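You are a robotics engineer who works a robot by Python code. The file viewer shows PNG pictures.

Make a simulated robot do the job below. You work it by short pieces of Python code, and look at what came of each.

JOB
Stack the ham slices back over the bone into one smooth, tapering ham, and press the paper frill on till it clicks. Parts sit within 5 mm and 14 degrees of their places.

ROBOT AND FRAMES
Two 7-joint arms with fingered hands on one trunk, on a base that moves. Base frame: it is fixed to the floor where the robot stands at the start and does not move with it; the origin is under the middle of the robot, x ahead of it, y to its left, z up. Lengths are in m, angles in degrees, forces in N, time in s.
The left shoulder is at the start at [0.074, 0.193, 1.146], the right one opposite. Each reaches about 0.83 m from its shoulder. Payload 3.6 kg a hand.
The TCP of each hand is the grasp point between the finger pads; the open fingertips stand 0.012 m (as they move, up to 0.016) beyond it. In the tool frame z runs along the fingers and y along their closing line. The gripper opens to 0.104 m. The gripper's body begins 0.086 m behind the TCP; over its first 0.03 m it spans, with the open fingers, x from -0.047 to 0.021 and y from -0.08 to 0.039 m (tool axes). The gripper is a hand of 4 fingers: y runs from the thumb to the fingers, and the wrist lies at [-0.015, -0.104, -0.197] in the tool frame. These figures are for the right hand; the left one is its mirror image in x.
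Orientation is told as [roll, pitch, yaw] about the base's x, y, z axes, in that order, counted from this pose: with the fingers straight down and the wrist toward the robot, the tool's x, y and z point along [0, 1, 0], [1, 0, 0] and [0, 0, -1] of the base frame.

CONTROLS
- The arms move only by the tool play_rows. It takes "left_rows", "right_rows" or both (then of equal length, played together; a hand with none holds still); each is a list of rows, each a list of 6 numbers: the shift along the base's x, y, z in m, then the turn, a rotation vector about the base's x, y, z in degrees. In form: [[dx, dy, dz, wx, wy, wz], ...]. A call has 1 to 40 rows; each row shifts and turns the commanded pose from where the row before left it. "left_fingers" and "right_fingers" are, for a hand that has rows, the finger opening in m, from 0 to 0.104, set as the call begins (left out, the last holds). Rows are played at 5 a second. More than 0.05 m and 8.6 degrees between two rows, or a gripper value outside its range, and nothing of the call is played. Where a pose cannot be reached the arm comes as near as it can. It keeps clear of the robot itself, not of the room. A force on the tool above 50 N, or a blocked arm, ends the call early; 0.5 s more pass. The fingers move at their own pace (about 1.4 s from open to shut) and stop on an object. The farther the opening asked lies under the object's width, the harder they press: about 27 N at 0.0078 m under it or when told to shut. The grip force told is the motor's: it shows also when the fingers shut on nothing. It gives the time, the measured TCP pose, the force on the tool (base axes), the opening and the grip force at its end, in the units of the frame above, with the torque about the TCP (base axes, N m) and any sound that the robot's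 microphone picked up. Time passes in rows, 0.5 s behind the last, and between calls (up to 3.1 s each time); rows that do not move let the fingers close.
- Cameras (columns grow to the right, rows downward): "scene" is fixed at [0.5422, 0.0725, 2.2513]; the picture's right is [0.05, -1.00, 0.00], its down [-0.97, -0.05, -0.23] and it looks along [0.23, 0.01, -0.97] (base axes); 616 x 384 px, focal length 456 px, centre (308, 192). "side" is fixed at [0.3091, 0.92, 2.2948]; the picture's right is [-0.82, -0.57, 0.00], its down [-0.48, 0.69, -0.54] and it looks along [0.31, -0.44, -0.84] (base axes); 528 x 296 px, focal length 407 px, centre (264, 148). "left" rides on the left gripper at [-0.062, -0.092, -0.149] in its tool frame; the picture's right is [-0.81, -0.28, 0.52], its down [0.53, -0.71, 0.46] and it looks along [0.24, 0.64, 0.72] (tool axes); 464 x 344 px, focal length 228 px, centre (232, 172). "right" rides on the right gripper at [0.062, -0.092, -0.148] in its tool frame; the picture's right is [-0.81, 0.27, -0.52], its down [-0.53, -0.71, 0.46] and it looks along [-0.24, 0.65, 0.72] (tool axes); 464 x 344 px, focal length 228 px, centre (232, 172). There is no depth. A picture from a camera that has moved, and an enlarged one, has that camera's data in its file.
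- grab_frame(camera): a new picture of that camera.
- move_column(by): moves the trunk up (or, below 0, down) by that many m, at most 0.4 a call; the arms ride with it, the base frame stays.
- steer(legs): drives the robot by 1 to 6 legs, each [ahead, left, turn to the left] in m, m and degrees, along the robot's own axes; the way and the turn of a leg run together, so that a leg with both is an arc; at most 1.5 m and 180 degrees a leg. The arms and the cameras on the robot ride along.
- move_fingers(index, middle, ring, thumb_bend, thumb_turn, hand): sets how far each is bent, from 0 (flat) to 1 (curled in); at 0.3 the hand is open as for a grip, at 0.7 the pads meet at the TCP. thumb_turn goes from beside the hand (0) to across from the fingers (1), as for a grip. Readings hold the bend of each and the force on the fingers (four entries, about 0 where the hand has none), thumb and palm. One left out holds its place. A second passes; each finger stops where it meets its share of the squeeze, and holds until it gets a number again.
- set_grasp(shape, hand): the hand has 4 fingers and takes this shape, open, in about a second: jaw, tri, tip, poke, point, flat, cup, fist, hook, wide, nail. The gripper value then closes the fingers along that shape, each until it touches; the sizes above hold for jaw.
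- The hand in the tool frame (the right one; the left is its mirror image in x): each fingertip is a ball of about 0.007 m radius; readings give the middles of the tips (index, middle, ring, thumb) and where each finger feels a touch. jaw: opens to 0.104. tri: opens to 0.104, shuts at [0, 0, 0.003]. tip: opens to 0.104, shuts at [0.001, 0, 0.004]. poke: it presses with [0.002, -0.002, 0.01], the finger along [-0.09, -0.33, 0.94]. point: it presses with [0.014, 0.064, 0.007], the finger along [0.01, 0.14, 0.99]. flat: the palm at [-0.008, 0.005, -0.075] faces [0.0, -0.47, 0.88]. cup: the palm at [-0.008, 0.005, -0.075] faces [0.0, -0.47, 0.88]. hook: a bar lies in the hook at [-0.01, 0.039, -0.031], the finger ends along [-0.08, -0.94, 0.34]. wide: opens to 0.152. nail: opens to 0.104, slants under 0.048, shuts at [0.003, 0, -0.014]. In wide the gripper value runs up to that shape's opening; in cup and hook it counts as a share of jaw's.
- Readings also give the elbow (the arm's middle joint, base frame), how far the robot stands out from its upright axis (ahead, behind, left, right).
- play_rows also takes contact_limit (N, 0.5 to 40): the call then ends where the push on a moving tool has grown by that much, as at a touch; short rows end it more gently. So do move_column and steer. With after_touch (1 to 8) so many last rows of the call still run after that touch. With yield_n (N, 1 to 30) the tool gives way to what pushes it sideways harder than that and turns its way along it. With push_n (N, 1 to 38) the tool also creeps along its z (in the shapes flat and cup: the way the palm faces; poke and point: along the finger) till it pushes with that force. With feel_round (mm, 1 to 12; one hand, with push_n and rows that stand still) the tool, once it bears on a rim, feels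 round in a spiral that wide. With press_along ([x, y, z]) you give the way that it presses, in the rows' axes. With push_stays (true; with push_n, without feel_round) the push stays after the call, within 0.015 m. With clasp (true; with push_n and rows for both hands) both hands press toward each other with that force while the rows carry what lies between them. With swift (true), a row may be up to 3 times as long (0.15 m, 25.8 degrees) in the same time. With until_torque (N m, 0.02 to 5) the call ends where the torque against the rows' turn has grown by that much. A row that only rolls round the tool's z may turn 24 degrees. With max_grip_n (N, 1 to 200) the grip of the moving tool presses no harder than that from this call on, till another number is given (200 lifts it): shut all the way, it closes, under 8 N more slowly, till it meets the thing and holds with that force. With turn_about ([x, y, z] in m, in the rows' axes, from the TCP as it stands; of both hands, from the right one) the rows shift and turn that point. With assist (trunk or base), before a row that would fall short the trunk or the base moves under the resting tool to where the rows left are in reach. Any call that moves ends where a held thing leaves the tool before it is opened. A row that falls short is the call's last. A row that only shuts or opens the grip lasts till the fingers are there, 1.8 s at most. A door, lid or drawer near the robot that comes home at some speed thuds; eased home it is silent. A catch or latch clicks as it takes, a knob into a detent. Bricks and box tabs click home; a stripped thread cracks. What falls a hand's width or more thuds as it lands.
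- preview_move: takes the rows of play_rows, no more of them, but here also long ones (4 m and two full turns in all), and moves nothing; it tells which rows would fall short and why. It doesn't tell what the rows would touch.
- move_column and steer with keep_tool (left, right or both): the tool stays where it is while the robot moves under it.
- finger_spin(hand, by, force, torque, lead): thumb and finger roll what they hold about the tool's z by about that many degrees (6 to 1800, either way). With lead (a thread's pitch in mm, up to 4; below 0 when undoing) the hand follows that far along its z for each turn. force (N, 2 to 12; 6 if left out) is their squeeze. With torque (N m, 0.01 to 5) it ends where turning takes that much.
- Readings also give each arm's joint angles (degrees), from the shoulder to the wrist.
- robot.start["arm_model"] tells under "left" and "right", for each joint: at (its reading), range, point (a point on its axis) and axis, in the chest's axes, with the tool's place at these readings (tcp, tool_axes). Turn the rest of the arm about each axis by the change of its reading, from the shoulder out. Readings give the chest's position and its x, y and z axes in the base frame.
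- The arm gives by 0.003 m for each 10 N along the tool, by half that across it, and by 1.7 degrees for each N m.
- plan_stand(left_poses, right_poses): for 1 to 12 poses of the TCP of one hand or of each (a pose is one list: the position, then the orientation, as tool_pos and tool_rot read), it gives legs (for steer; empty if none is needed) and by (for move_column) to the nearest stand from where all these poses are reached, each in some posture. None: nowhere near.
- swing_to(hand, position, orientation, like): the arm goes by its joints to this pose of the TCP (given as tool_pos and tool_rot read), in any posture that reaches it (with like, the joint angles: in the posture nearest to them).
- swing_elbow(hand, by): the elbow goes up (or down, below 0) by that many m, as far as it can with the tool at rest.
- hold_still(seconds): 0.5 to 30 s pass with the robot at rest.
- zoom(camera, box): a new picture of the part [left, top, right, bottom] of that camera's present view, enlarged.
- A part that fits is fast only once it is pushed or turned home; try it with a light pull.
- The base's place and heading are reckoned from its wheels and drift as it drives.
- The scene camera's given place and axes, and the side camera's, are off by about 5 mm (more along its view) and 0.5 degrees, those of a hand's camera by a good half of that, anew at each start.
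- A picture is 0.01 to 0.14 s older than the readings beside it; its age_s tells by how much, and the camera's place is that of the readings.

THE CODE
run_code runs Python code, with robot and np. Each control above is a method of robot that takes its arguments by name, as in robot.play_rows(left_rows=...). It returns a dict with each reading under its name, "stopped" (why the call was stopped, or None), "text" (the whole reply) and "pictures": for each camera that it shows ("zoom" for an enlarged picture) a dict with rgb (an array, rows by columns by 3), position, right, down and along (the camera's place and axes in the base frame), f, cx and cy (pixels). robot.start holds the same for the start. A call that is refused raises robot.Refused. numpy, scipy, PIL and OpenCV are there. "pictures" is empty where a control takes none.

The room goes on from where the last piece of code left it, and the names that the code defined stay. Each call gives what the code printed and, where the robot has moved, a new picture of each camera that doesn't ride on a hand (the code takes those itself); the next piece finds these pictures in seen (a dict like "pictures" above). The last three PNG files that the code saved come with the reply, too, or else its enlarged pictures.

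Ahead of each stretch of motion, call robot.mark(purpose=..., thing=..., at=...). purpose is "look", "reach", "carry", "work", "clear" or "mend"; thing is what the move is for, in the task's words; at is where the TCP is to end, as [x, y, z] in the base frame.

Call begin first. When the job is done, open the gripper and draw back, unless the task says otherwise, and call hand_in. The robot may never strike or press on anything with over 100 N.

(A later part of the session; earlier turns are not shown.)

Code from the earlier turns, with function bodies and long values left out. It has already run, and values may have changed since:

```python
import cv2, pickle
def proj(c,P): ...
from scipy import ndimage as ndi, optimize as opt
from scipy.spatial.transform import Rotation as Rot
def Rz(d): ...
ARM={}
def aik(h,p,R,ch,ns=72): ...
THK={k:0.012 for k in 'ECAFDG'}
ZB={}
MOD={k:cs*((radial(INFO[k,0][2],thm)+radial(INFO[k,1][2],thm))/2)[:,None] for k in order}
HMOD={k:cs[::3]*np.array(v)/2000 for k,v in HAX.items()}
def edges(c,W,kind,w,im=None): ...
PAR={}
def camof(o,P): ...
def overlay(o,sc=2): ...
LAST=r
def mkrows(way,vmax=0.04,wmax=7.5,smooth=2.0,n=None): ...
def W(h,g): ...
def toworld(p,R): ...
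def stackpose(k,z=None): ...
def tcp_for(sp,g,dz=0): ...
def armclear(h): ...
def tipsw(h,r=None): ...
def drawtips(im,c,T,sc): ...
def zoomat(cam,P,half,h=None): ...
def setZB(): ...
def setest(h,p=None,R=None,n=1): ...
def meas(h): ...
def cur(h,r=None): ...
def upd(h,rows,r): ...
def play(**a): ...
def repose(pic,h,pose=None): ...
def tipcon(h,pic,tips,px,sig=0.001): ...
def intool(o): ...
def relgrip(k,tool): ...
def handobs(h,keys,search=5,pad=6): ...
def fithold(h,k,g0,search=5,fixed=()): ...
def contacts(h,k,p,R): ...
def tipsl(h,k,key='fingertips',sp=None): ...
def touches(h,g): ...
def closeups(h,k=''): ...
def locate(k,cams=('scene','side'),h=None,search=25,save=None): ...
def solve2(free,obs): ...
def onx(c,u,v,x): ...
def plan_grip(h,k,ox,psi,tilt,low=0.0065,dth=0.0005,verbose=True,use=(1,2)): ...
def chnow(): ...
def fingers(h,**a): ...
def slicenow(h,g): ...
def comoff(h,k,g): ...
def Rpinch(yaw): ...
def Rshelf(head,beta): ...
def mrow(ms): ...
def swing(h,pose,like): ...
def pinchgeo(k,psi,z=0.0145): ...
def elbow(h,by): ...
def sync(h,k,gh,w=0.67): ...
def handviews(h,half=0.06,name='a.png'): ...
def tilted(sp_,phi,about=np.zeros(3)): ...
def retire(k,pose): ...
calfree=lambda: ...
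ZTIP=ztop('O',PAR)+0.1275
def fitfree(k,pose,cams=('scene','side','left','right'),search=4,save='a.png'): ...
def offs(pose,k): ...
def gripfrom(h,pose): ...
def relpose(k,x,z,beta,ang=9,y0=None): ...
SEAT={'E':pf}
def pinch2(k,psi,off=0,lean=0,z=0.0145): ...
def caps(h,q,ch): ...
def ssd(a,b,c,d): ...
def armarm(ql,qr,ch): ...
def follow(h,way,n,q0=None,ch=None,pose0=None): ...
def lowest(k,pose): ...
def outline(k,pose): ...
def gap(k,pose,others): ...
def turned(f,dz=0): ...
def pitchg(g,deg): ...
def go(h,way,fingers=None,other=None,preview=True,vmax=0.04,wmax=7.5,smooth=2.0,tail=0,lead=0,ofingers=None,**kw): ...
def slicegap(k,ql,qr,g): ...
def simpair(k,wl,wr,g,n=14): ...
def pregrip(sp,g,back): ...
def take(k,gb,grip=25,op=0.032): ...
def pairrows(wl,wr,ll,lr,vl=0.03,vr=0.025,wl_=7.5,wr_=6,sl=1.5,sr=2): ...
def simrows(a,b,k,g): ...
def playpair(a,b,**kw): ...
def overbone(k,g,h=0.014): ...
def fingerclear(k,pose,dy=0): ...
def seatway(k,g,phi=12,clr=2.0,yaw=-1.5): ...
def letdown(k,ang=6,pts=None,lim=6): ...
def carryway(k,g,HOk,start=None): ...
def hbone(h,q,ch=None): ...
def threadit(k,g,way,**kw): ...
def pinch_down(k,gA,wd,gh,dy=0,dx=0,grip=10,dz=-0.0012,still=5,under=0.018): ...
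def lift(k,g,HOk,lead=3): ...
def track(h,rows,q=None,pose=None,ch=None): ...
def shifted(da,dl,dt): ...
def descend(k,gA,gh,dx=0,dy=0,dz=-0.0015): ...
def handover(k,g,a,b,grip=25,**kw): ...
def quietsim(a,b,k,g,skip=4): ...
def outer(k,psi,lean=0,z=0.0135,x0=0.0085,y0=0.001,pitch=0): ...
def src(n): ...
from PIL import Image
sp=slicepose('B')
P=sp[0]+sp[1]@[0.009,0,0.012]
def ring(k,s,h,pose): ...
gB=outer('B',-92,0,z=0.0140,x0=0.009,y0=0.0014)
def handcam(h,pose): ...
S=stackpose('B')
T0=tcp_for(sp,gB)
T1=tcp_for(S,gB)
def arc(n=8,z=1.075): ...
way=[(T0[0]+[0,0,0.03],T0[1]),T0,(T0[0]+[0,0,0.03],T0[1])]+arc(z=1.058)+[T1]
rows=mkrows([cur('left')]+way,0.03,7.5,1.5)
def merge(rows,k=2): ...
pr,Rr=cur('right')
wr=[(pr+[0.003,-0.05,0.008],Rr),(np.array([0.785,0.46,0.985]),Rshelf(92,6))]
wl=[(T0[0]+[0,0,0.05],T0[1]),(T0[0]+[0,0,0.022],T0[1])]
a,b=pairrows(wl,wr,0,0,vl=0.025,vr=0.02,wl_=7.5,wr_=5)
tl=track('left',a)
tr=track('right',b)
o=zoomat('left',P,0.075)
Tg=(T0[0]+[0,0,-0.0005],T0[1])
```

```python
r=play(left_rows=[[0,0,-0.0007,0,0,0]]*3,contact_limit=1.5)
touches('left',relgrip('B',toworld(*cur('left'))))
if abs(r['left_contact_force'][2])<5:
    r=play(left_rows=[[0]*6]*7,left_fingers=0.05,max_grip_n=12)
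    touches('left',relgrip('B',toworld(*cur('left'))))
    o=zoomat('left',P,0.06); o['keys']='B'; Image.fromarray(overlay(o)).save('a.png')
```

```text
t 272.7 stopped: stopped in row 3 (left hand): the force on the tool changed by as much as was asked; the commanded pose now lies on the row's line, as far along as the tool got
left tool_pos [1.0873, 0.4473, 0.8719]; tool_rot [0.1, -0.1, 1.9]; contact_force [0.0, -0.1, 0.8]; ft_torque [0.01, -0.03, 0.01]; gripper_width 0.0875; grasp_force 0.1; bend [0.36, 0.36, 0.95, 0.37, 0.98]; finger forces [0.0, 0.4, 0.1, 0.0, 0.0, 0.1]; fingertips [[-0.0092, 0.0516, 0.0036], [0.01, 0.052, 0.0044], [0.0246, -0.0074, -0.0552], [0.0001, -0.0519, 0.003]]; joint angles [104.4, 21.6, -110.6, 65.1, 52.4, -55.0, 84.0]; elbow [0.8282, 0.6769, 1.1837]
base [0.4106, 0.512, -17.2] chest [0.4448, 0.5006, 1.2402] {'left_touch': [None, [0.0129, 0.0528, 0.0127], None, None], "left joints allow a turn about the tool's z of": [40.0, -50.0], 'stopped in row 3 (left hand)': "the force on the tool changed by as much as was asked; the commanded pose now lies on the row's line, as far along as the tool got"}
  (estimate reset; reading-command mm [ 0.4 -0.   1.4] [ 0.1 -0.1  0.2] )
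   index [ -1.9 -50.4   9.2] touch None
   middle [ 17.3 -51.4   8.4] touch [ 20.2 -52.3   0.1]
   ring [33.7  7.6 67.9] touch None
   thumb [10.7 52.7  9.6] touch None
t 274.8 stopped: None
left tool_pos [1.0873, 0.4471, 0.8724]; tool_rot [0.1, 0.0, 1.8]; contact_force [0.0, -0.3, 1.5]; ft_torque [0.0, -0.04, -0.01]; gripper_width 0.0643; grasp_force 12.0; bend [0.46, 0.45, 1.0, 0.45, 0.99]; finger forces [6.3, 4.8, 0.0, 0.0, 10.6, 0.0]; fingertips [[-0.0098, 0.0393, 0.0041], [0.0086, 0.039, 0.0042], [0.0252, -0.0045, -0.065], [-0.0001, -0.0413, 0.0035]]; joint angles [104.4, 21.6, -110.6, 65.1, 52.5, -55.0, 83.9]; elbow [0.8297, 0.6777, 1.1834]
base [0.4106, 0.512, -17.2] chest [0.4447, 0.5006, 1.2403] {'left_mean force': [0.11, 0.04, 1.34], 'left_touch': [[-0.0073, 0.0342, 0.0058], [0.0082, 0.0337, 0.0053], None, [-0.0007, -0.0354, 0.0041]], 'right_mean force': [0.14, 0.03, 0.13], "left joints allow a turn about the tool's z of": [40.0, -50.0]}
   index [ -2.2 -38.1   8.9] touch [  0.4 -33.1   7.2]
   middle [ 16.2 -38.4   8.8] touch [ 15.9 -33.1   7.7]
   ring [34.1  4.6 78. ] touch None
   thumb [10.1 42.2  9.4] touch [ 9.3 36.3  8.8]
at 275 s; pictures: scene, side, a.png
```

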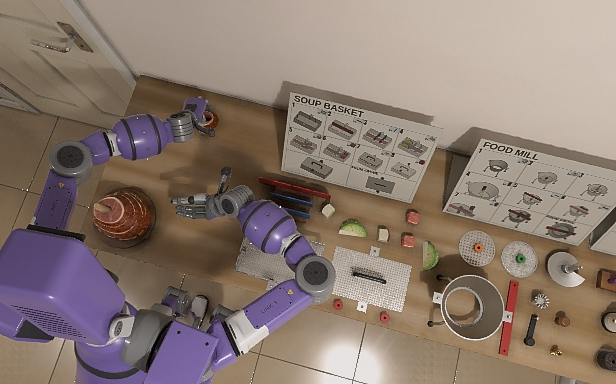

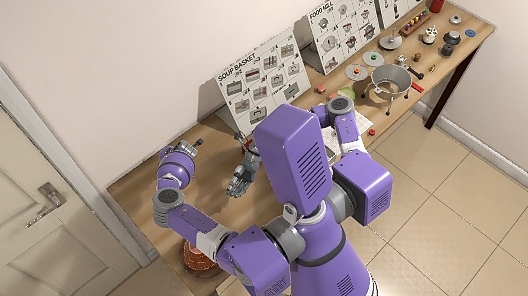

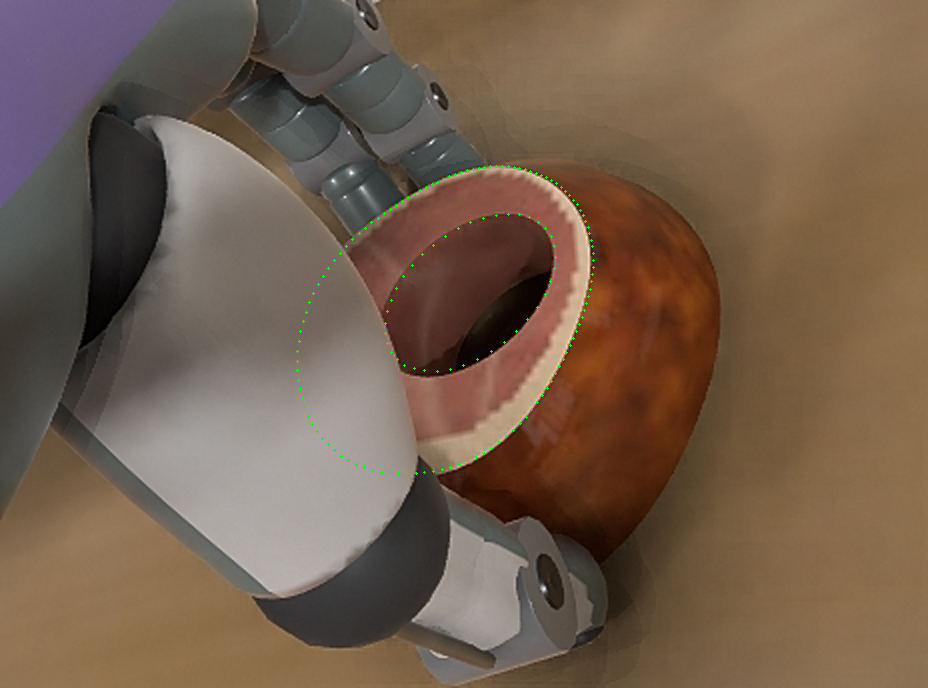

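```python
gB1=relgrip('B',toworld(*cur('left')))
robot.mark(purpose='carry',thing='end slice of the ham',at=[float(x) for x in tcp_for(S,gB1)[0]])
r=play(left_rows=[[0,0,d,0,0,0] for d in (0.0015,0.003,0.004,0.004,0.003)])
touches('left',gB1)
gB2,im=fithold('left','B',gB1); Image.fromarray(im).save('a.png')
print(slicenow('left',gB2)[0],np.degrees(Rot.from_matrix(sp[1].T@slicenow('left',gB2)[1]).as_rotvec()))
```

```text
t 276.1 stopped: None
left tool_pos [1.0853, 0.4481, 0.8876]; tool_rot [0.1, 0.0, 1.9]; contact_force [0.4, -0.3, -1.0]; ft_torque [-0.01, -0.01, 0.01]; gripper_width 0.0643; grasp_force 12.4; bend [0.46, 0.45, 1.0, 0.45, 0.99]; finger forces [5.8, 4.4, 0.1, 0.1, 10.2, 0.0]; fingertips [[-0.0098, 0.0393, 0.0041], [0.0086, 0.039, 0.0042], [0.0252, -0.0045, -0.065], [-0.0001, -0.0413, 0.0035]]; joint angles [105.8, 22.5, -109.8, 66.9, 53.2, -56.6, 83.3]; elbow [0.8305, 0.6801, 1.1919]
base [0.4106, 0.512, -17.2] chest [0.4449, 0.5006, 1.2403] {'left_touch': [[-0.0075, 0.0338, 0.0044], [0.0083, 0.0343, 0.0049], None, [-0.0005, -0.0356, 0.0049]], "left joints allow a turn about the tool's z of": [40.0, -50.0]}
   index [ -2.2 -38.1   8.9] touch [  0.2 -32.6   8.6]
   middle [ 16.2 -38.4   8.8] touch [ 16.  -33.7   8.1]
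   ring [34.1  4.6 78. ] touch None
   thumb [10.1 42.2  9.4] touch [ 9.5 36.5  8. ]
held B shift mm [-0.6  0.2  0.3] turn deg [ 0.8 -1.2  1.9] [('top', 73, 0.23), ('hole', 35, 0.78)]
[1.08532392 0.4305949  0.87498291] [ 0.78389701 -1.23879946  1.90126655]
at 276 s; pictures: scene, side, a.png
```

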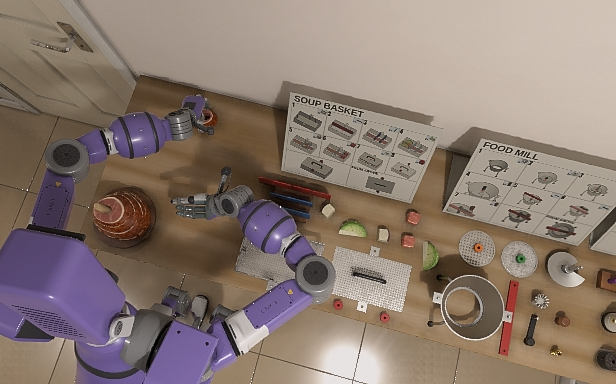

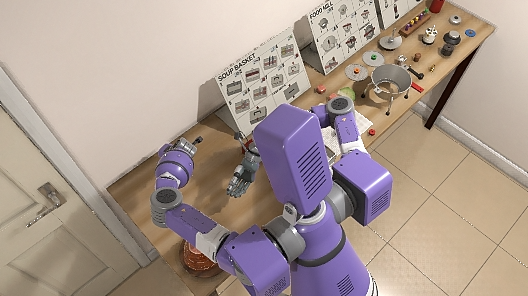

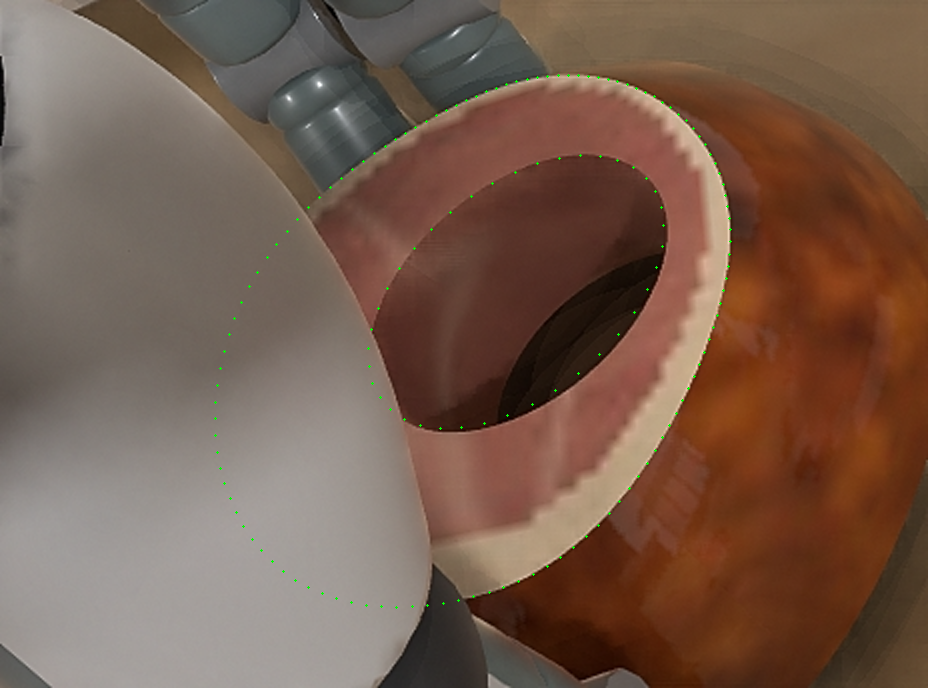

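```python
def avg(ga,gb,w=0.5):
    return ga[0]*(1-w)+gb[0]*w, Rot.from_rotvec(w*Rot.from_matrix(gb[1]@ga[1].T).as_rotvec()).as_matrix()@ga[1]
gB3=avg(gB1,gB2,0.4)
S=stackpose('B'); S=(S[0]+[0.0005,-0.0002,0],Rz(1.0)@S[1])
T1=tcp_for(S,gB3,ZTIP+0.011-ZB['B']); p0,Rc=cur('left')
y0=np.degrees(np.arctan2(Rc[1,1],Rc[0,1])); y1=np.degrees(np.arctan2(T1[1][1,1],T1[1][0,1]))-360
way=[]
for t in np.linspace(0,1,9)[1:-1]:
    p=p0+(T1[0]-p0)*t; p[2]=p0[2]+(T1[0][2]+0.004-p0[2])*np.sin(min(1,t/0.75)*np.pi/2)
    way.append((p,Rpinch(y0+(y1-y0)*t)))
way.append(T1)
rows=mkrows([cur('left')]+way,0.03,7.0,2.5); tr=track('left',rows); qr=LAST['right_joint angles']
print(len(rows),y0,y1,T1[0])
for q,m,p,R in tr[::3]+tr[-1:]: print(q.round(0),round(m),p.round(3),hbone('left',q),armarm(q,qr,chnow()))
ok=min(armarm(q,qr,chnow())[0] for q,*_ in tr)>0.02
if ok:
    r=go('left',way,vmax=0.03,wmax=7.0,smooth=2.5)
    touches('left',gB3)
    gB4,im=fithold('left','B',gB3)
    o=zoomat('right',np.array([0.7531,0.6654,1.01]),0.07)
    Image.fromarray(o['pic']['rgb']).resize((928,688)).save('b.png')
    Image.fromarray(robot.grab_frame(camera='left')['pictures']['left']['rgb']).resize((928,688)).save('a.png')
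```

```text
31 1.866666658675159 -192.99992717484827 [0.75345155 0.66083405 1.05437073]
[ 107.   23. -111.   69.   54.  -56.   83.] 36 [1.084 0.449 0.89 ] (0.101, 'upper') (np.float64(0.095), 'cam', 'cam')
[ 112.   35. -112.   85.   55.  -49.   70.] 35 [1.055 0.468 0.922] (0.123, 'fore') (np.float64(0.083), 'cam', 'cam')
[ 118.   45. -113.   95.   67.  -40.   44.] 34 [1.019 0.491 0.957] (0.137, 'fore') (np.float64(0.108), 'cam', 'thumb')
[ 121.   54. -111.  100.   89.  -39.    6.] 36 [0.984 0.513 0.989] (0.152, 'fore') (np.float64(0.136), 'cam', 'thumb')
[ 120.   59. -105.  101.  109.  -48.  -27.] 42 [0.949 0.536 1.016] (0.143, 'cam') (np.float64(0.136), 'fing', 'thumb')
[117.  62. -96. 101. 120. -62. -51.] 43 [0.914 0.558 1.038] (0.151, 'thumb') (np.float64(0.117), 'fing', 'thumb')
[121.  63. -99. 102. 128. -74. -70.] 36 [0.879 0.58  1.051] (0.117, 'fing') (np.float64(0.106), 'fing', 'thumb')
[ 124.   63. -102.  104.  132.  -84.  -85.] 31 [0.844 0.603 1.057] (0.079, 'fing') (np.float64(0.102), 'fing', 'thumb')
[ 128.   63. -106.  109.  133.  -92.  -99.] 23 [0.809 0.625 1.058] (0.04, 'fing') (np.float64(0.109), 'fing', 'thumb')
[ 130.   64. -108.  117.  131.  -99. -111.] 16 [0.774 0.648 1.056] (0.006, 'fing') (np.float64(0.127), 'fing', 'thumb')
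[ 134.   64. -112.  123.  129. -101. -118.] 14 [0.753 0.661 1.054] (-0.005, 'fing') (np.float64(0.141), 'fing', 'thumb')
[ 134.   64. -112.  123.  129. -101. -118.] 14 [0.753 0.661 1.054] (-0.005, 'fing') (np.float64(0.141), 'fing', 'thumb')
t 282.5 stopped: None
left tool_pos [0.7549, 0.661, 1.0533]; tool_rot [-0.5, -0.3, 166.8]; contact_force [0.7, 0.0, 0.3]; ft_torque [-0.02, -0.02, 0.0]; gripper_width 0.0643; grasp_force 11.4; bend [0.46, 0.46, 1.0, 0.45, 0.99]; finger forces [5.9, 4.7, 0.1, 0.0, 10.4, 0.0]; fingertips [[-0.0098, 0.0393, 0.0041], [0.0086, 0.039, 0.0042], [0.0246, -0.0042, -0.0648], [-0.0004, -0.04, 0.0026]]; joint angles [119.2, 65.1, -95.8, 122.7, 126.8, -106.5, -113.6]; elbow [0.7477, 0.8884, 1.2513]
base [0.4106, 0.512, -17.2] chest [0.4436, 0.4992, 1.2435] {'left_touch': [[-0.0079, 0.034, 0.0044], [0.008, 0.0337, 0.0054], None, [-0.0015, -0.0356, 0.0052]], "left joints allow a turn about the tool's z of": [80.0, -110.0]}
31 rows; reading off target mm [ 1.4  0.2 -1.1] deg [ 0.1 -0.1 -0.2] arm-bone 0.168
   index [ -2.4 -38.1   9. ] touch [ -0.3 -32.9   8.6]
   middle [ 16.  -38.6   8.7] touch [ 15.6 -33.3   7.5]
   ring [34.4  4.2 77.3] touch None
   thumb [10.6 40.7  9.9] touch [ 9.3 36.4  7.3]
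held B shift mm [-0.5 -0.4 -1. ] turn deg [ 0.1 -0.5  1.7] [('top', 59, 0.26), ('hole', 25, 0.37)]
at 283 s; pictures: scene, side, b.png, a.png
```

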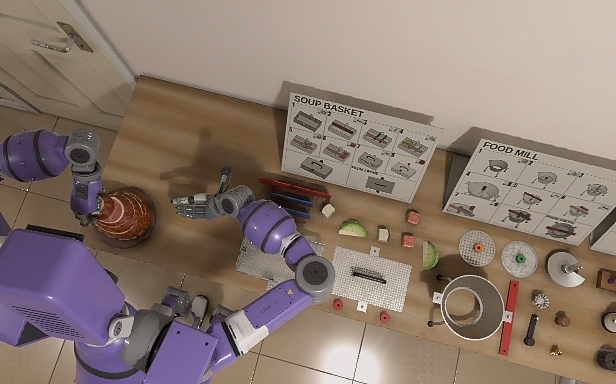

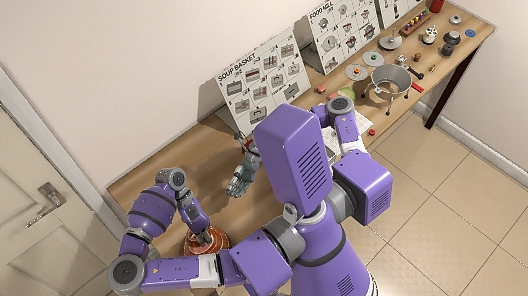

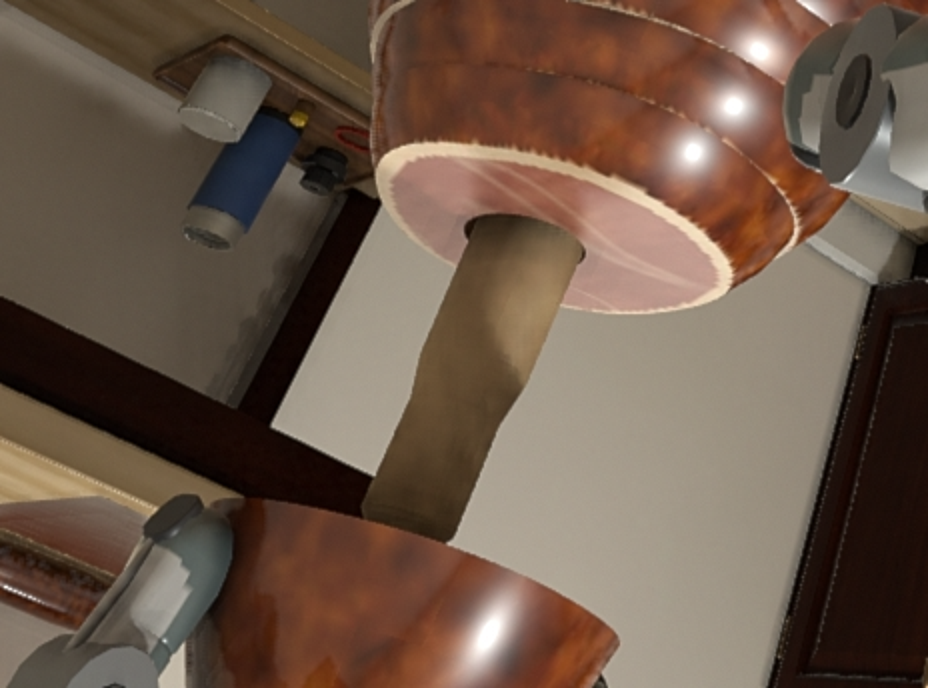

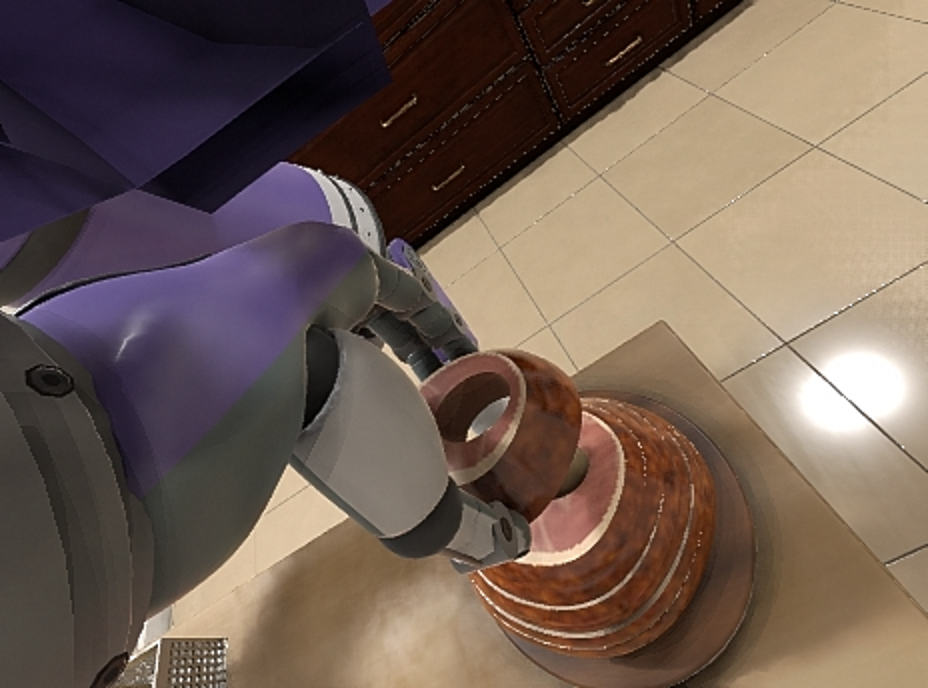

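```python
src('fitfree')
def fitxy(k,pose,cam,search=4,free=(0,1),half=0.075):
    o=zoomat(cam,pose[0]+pose[1]@[0.008,0,THK[k]],half); c=camof(o,PAR)
    L={'top':np.c_[MOD[k]*PAR['sc'][0],np.full(len(MOD[k]),THK[k])],'hole':np.c_[HMOD[k]*PAR['sc'][0],np.full(len(HMOD[k]),THK[k])]}
    sg=np.array([.0005,.0005,.0005,.003,.003,.01]); sg[list(free)]=[.02 if f<3 else .1 for f in free]
    Wp=lambda x,kind:L[kind]@(Rot.from_rotvec(x[3:]).as_matrix()@pose[1]).T+pose[0]+x[:3]
    pxmm=c['f']/np.linalg.norm(pose[0]-c['position'])/1000; x=np.zeros(6)
    for w in (search,2,1,0.8):
        M=[(kind,*edges(c,Wp(x,kind),kind,max(2.5,w*pxmm))) for kind in ('top',)]
        x=opt.least_squares(lambda x:np.concatenate([((proj(c,Wp(x,kind)[i])-E)*N).sum(1)/3 for kind,i,E,N in M]+[x/sg]),x,loss='cauchy',f_scale=0.5 if w<3 else 2,x_scale=[1e-3]*3+[.01]*3).x
    im=cv2.resize(c['rgb'],None,fx=2,fy=2,interpolation=cv2.INTER_CUBIC)
    for kind in L:
        for q in proj(c,Wp(x,kind))*2: cv2.circle(im,(int(q[0]),int(q[1])),1,(0,255,0),-1)
    print(cam,k,'shift mm',(x[:3]*1000).round(1),'deg',np.degrees(x[3:]).round(1),[(len(i),round(float(np.median(abs(((proj(c,Wp(x,kind)[i])-E)*N).sum(1)))),2)) for kind,i,E,N in M])
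    return x,im,c
xl,im1,cl=fitxy('G',SEAT['G'],'left'); xs,im3,cs=fitxy('G',SEAT['G'],'scene')
xr,im2,cr=fitxy('G',SEAT['G'],'right',half=0.1)
Bp=slicenow('left',avg(gB3,gB4)); print('B',Bp[0],offs(Bp,'B'))
for q in proj(cr,ring('G',1,0,Bp))*2: cv2.circle(im2,(int(q[0]),int(q[1])),1,(0,255,255),-1)
for q in proj(cr,np.array([[*PAR['O'][:2],z] for z in np.linspace(0.975,ZTIP,12)]))*2: cv2.circle(im2,(int(q[0]),int(q[1])),2,(0,0,255),-1)
Image.fromarray(im1).save('a.png');Image.fromarray(im2).save('b.png');Image.fromarray(im3).save('c.png')
```

```text
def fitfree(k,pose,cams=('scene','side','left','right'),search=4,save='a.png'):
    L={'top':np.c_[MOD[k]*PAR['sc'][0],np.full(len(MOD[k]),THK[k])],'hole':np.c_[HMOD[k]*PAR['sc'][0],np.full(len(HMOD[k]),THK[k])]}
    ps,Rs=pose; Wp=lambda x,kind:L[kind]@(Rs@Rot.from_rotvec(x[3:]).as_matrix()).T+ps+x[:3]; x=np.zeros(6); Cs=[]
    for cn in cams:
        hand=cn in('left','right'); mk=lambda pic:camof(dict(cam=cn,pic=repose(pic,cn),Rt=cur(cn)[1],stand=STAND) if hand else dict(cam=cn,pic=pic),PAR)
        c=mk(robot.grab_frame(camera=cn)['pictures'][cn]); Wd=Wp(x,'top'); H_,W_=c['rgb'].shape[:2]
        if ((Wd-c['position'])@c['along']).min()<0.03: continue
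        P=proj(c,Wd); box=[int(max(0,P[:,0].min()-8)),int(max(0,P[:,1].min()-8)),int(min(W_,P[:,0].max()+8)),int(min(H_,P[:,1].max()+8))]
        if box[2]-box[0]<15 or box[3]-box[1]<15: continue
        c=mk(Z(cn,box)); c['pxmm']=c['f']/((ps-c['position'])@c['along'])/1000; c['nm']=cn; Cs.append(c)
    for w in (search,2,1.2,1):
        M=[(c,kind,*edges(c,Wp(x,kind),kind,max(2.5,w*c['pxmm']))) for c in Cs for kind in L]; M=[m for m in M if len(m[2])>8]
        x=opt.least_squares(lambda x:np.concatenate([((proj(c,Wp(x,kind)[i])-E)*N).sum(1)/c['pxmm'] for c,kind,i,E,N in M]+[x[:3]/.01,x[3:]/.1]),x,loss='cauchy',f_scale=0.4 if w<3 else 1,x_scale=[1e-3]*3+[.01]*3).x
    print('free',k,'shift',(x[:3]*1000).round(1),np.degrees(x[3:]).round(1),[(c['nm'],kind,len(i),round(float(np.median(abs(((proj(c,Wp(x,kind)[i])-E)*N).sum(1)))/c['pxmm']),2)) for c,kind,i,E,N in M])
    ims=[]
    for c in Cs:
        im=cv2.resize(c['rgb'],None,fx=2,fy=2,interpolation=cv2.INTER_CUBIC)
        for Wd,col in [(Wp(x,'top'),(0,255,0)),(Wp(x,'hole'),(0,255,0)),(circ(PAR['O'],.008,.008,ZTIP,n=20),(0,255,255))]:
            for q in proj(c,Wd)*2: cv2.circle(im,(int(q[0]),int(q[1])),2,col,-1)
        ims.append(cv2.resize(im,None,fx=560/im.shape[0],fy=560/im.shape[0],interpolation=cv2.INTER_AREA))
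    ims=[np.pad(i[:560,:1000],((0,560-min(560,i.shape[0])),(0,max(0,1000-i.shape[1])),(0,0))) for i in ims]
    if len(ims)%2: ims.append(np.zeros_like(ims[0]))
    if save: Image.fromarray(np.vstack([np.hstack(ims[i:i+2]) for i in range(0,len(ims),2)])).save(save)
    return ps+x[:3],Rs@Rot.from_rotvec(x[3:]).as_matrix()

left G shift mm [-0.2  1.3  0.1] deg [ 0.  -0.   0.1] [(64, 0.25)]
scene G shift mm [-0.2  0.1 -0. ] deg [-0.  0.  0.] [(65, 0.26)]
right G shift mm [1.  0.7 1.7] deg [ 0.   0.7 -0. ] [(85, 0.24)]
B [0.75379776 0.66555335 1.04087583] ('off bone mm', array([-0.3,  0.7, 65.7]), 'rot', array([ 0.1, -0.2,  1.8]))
at 283 s; pictures: a.png, b.png, c.png
```

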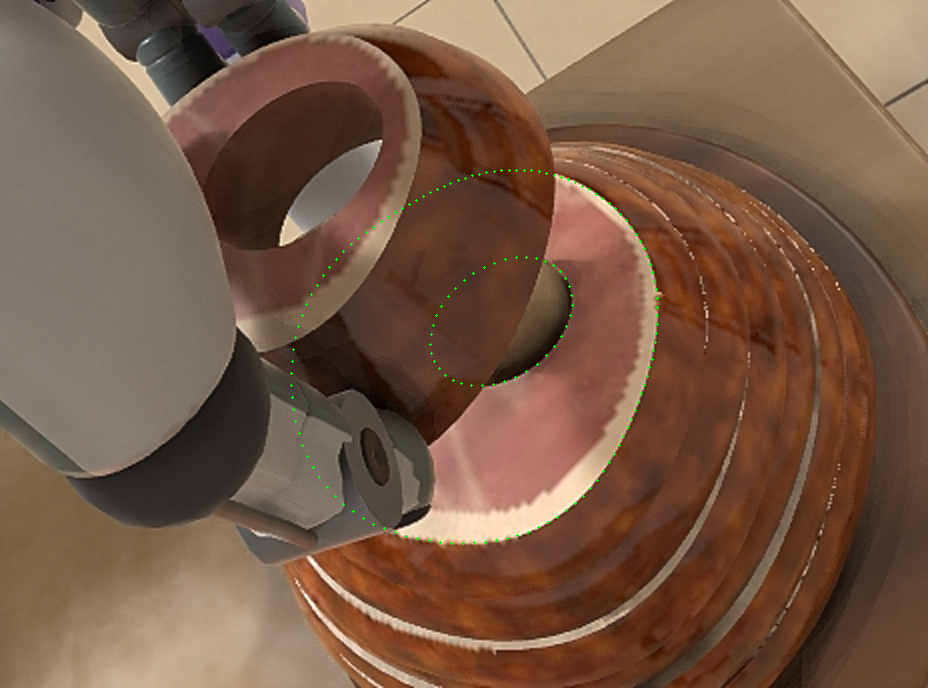

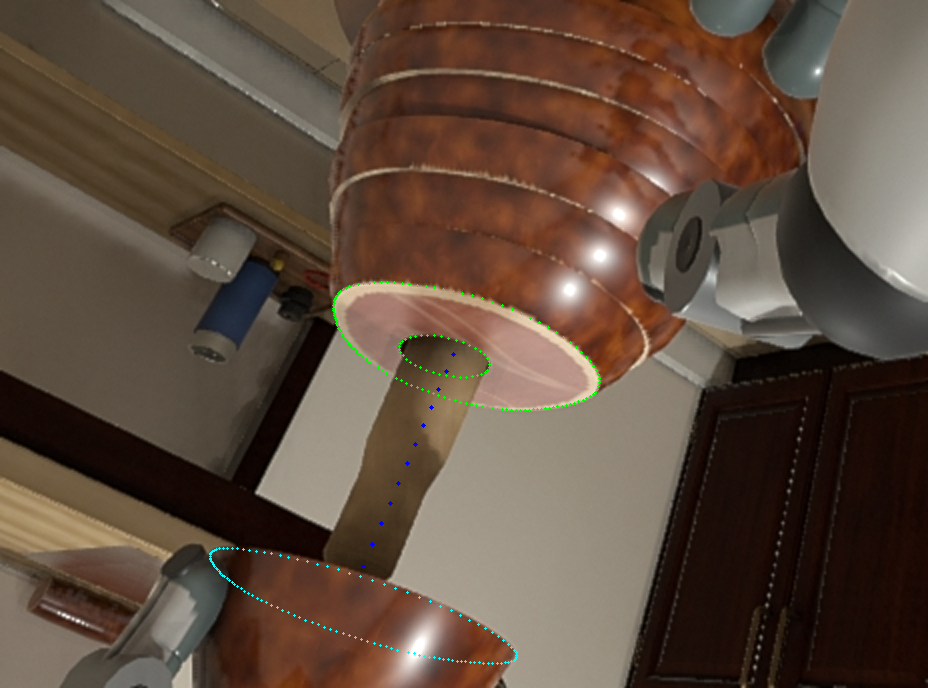

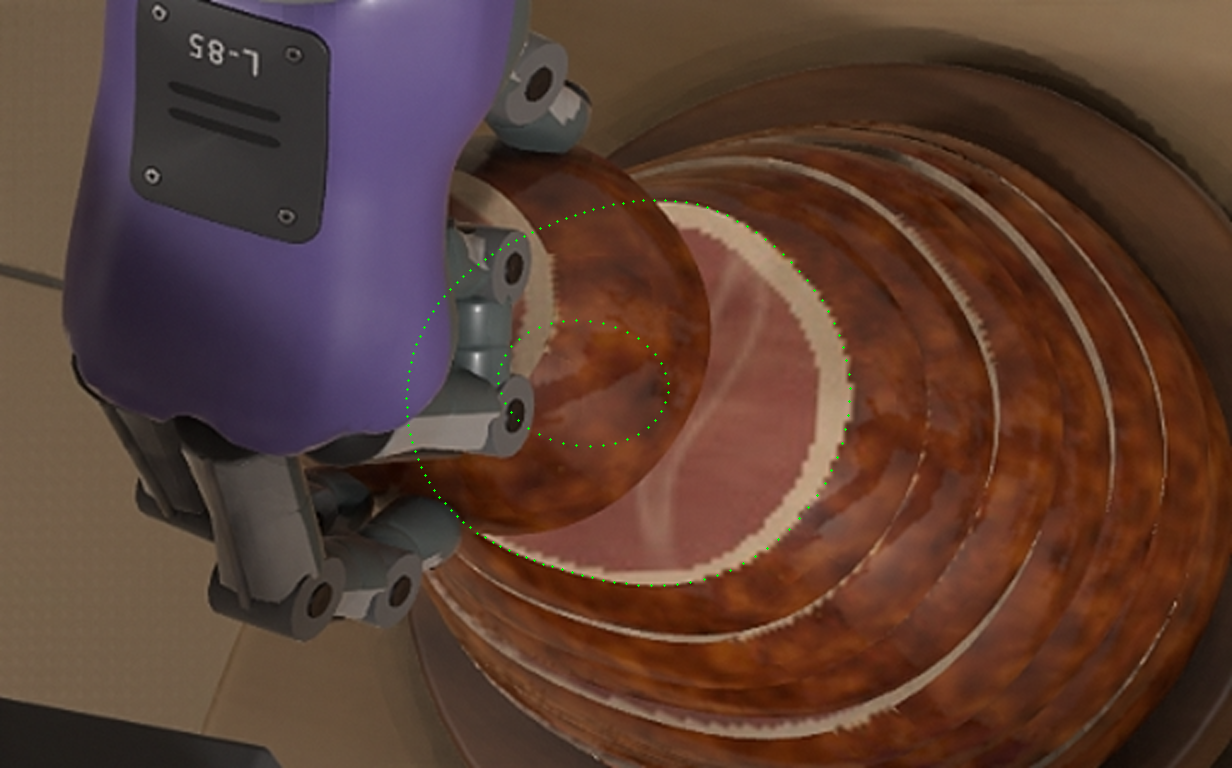

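```python
gB5=avg(gB3,gB4); p0,Rc=cur('left'); d=np.array([0.0002,0.0008,0]); dz=Bp[0][2]-ZB['B']
way=[(p0+d+[0,0,-0.006],Rc),(p0+d+[0,0,-dz+0.004],Rc)]
rows=mkrows([cur('left')]+way,0.005,7,1)+[[0,0,-0.002,0,0,0]]*3
print(robot.preview_move(left_rows=rows)['text'])
r=play(left_rows=rows,contact_limit=3)
touches('left',gB5); print(offs(slicenow('left',gB5),'B'))
o=zoomat('right',np.array([0.7531,0.6654,0.99]),0.07)
Image.fromarray(o['pic']['rgb']).resize((928,688)).save('b.png')
o=zoomat('left',np.array([0.7531,0.6654,0.98]),0.07)
Image.fromarray(o['pic']['rgb']).resize((928,688)).save('a.png')
```

```text
every row is in reach
left fingertips at the last pose, as now bent (base frame): [[0.718, 0.679, 0.983], [0.714, 0.661, 0.983], [0.753, 0.635, 1.051], [0.793, 0.652, 0.983]]
t 286.6 stopped: stopped in row 17 (left hand): the force on the tool changed by as much as was asked; the commanded pose now lies on the row's line, as far along as the tool got
left tool_pos [0.7543, 0.6617, 0.9898]; tool_rot [-0.4, -0.3, 167.0]; contact_force [0.5, -0.3, 1.9]; ft_torque [-0.03, -0.07, -0.02]; gripper_width 0.0642; grasp_force 12.0; bend [0.46, 0.46, 1.0, 0.45, 0.99]; finger forces [5.9, 4.9, 0.0, 0.1, 11.0, 0.0]; fingertips [[-0.0098, 0.0393, 0.0041], [0.0086, 0.039, 0.0042], [0.0246, -0.0042, -0.0648], [-0.0004, -0.04, 0.0026]]; joint angles [113.0, 64.6, -100.9, 122.1, 117.8, -99.8, -117.6]; elbow [0.75, 0.8906, 1.2312]
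base [0.4106, 0.512, -17.2] chest [0.4446, 0.4995, 1.2405] {'left_touch': [[-0.008, 0.0339, 0.0055], [0.0078, 0.0343, 0.0046], None, [-0.0011, -0.0349, 0.0052]], "left joints allow a turn about the tool's z of": [80.0, -120.0], 'stopped in row 17 (left hand)': "the force on the tool changed by as much as was asked; the commanded pose now lies on the row's line, as far along as the tool got"}
  (estimate reset; reading-command mm [0.3 0.  3.4] [-0.  -0.1  0. ] )
   index [ -2.7 -37.8   9.5] touch [ -0.6 -32.5   8. ]
   middle [ 15.7 -38.6   9.2] touch [ 15.2 -33.9   8.8]
   ring [35.1  4.  77.7] touch None
   thumb [11.5 40.8 10.3] touch [10.5 35.7  7.7]
('off bone mm', array([-1.2,  1. ,  1.4]), 'rot', array([ 0.1, -0.3,  1.8]))
at 287 s; pictures: scene, side, b.png, a.png
```

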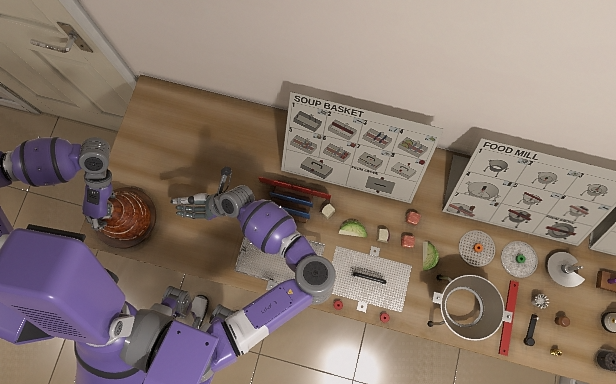

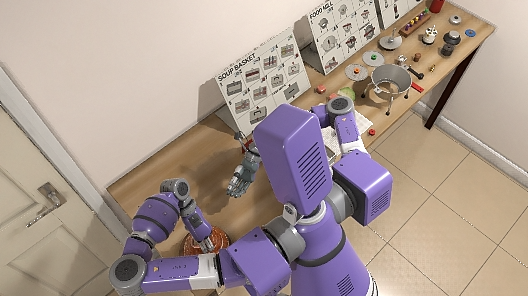

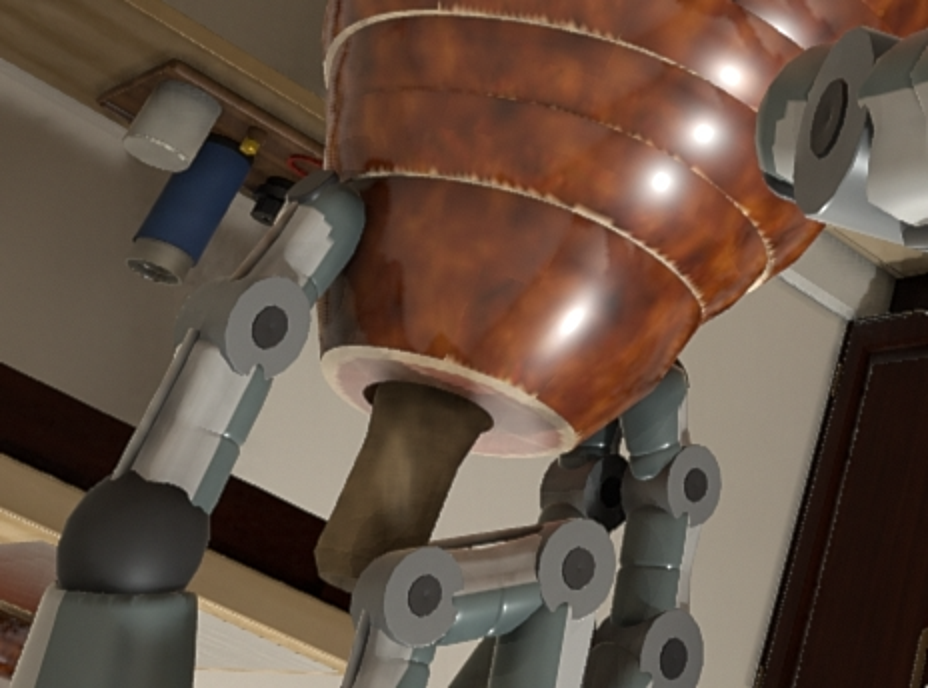

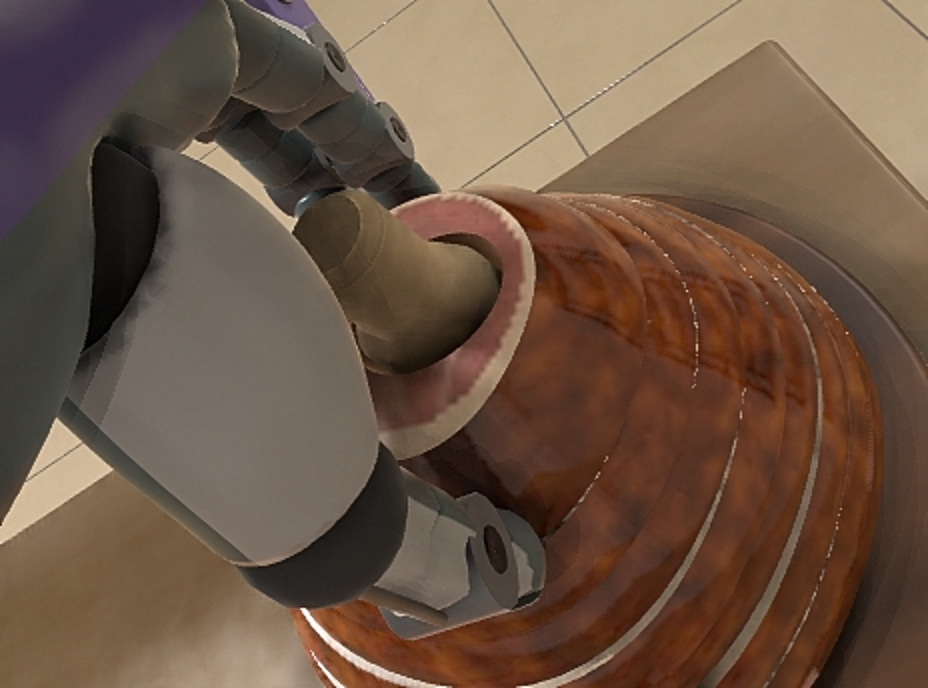

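```python
F0=np.array([0.57,-0.60,0.885])
o1=zoomat('scene',F0,0.05); o2=zoomat('side',F0,0.06); o3=zoomat('scene',F0,0.22)
Image.fromarray(o1['pic']['rgb']).resize((1232,768),Image.BICUBIC).save('a.png')
Image.fromarray(o2['pic']['rgb']).resize((1056,592),Image.BICUBIC).save('b.png')
Image.fromarray(o3['pic']['rgb']).resize((1232,768),Image.BICUBIC).save('c.png')
c1,c2,c3=[camof(o,PAR) for o in (o1,o2,o3)]
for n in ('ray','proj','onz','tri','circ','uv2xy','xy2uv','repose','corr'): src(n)
print(LAST['stands out'])
```

```text
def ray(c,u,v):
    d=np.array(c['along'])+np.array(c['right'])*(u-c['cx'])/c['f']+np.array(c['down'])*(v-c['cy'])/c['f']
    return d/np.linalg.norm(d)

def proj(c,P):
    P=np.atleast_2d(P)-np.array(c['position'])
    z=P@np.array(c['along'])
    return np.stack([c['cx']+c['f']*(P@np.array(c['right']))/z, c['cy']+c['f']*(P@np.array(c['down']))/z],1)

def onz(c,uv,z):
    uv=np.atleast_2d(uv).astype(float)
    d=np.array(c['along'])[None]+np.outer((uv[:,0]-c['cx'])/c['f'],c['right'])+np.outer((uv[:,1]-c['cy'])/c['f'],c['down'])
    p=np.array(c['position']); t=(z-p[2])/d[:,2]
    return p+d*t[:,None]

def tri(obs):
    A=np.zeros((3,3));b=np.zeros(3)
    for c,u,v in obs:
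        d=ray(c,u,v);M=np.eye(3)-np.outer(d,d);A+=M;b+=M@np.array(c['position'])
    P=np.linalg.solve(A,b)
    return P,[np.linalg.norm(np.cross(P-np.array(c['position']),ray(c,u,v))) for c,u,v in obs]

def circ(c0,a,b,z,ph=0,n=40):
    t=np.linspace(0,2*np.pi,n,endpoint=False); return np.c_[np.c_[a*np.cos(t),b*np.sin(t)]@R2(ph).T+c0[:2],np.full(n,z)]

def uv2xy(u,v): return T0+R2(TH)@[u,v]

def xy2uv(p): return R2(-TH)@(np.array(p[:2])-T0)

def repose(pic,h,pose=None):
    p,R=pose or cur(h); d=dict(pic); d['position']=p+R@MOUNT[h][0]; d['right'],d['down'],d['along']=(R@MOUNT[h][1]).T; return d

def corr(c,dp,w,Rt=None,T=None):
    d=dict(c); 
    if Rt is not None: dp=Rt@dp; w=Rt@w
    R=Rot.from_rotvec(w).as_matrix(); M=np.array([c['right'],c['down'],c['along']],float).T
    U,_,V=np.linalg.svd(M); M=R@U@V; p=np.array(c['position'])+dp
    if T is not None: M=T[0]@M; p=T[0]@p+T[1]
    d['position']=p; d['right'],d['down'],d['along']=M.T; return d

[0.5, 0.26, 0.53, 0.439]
at 287 s; pictures: a.png, b.png, c.png
```

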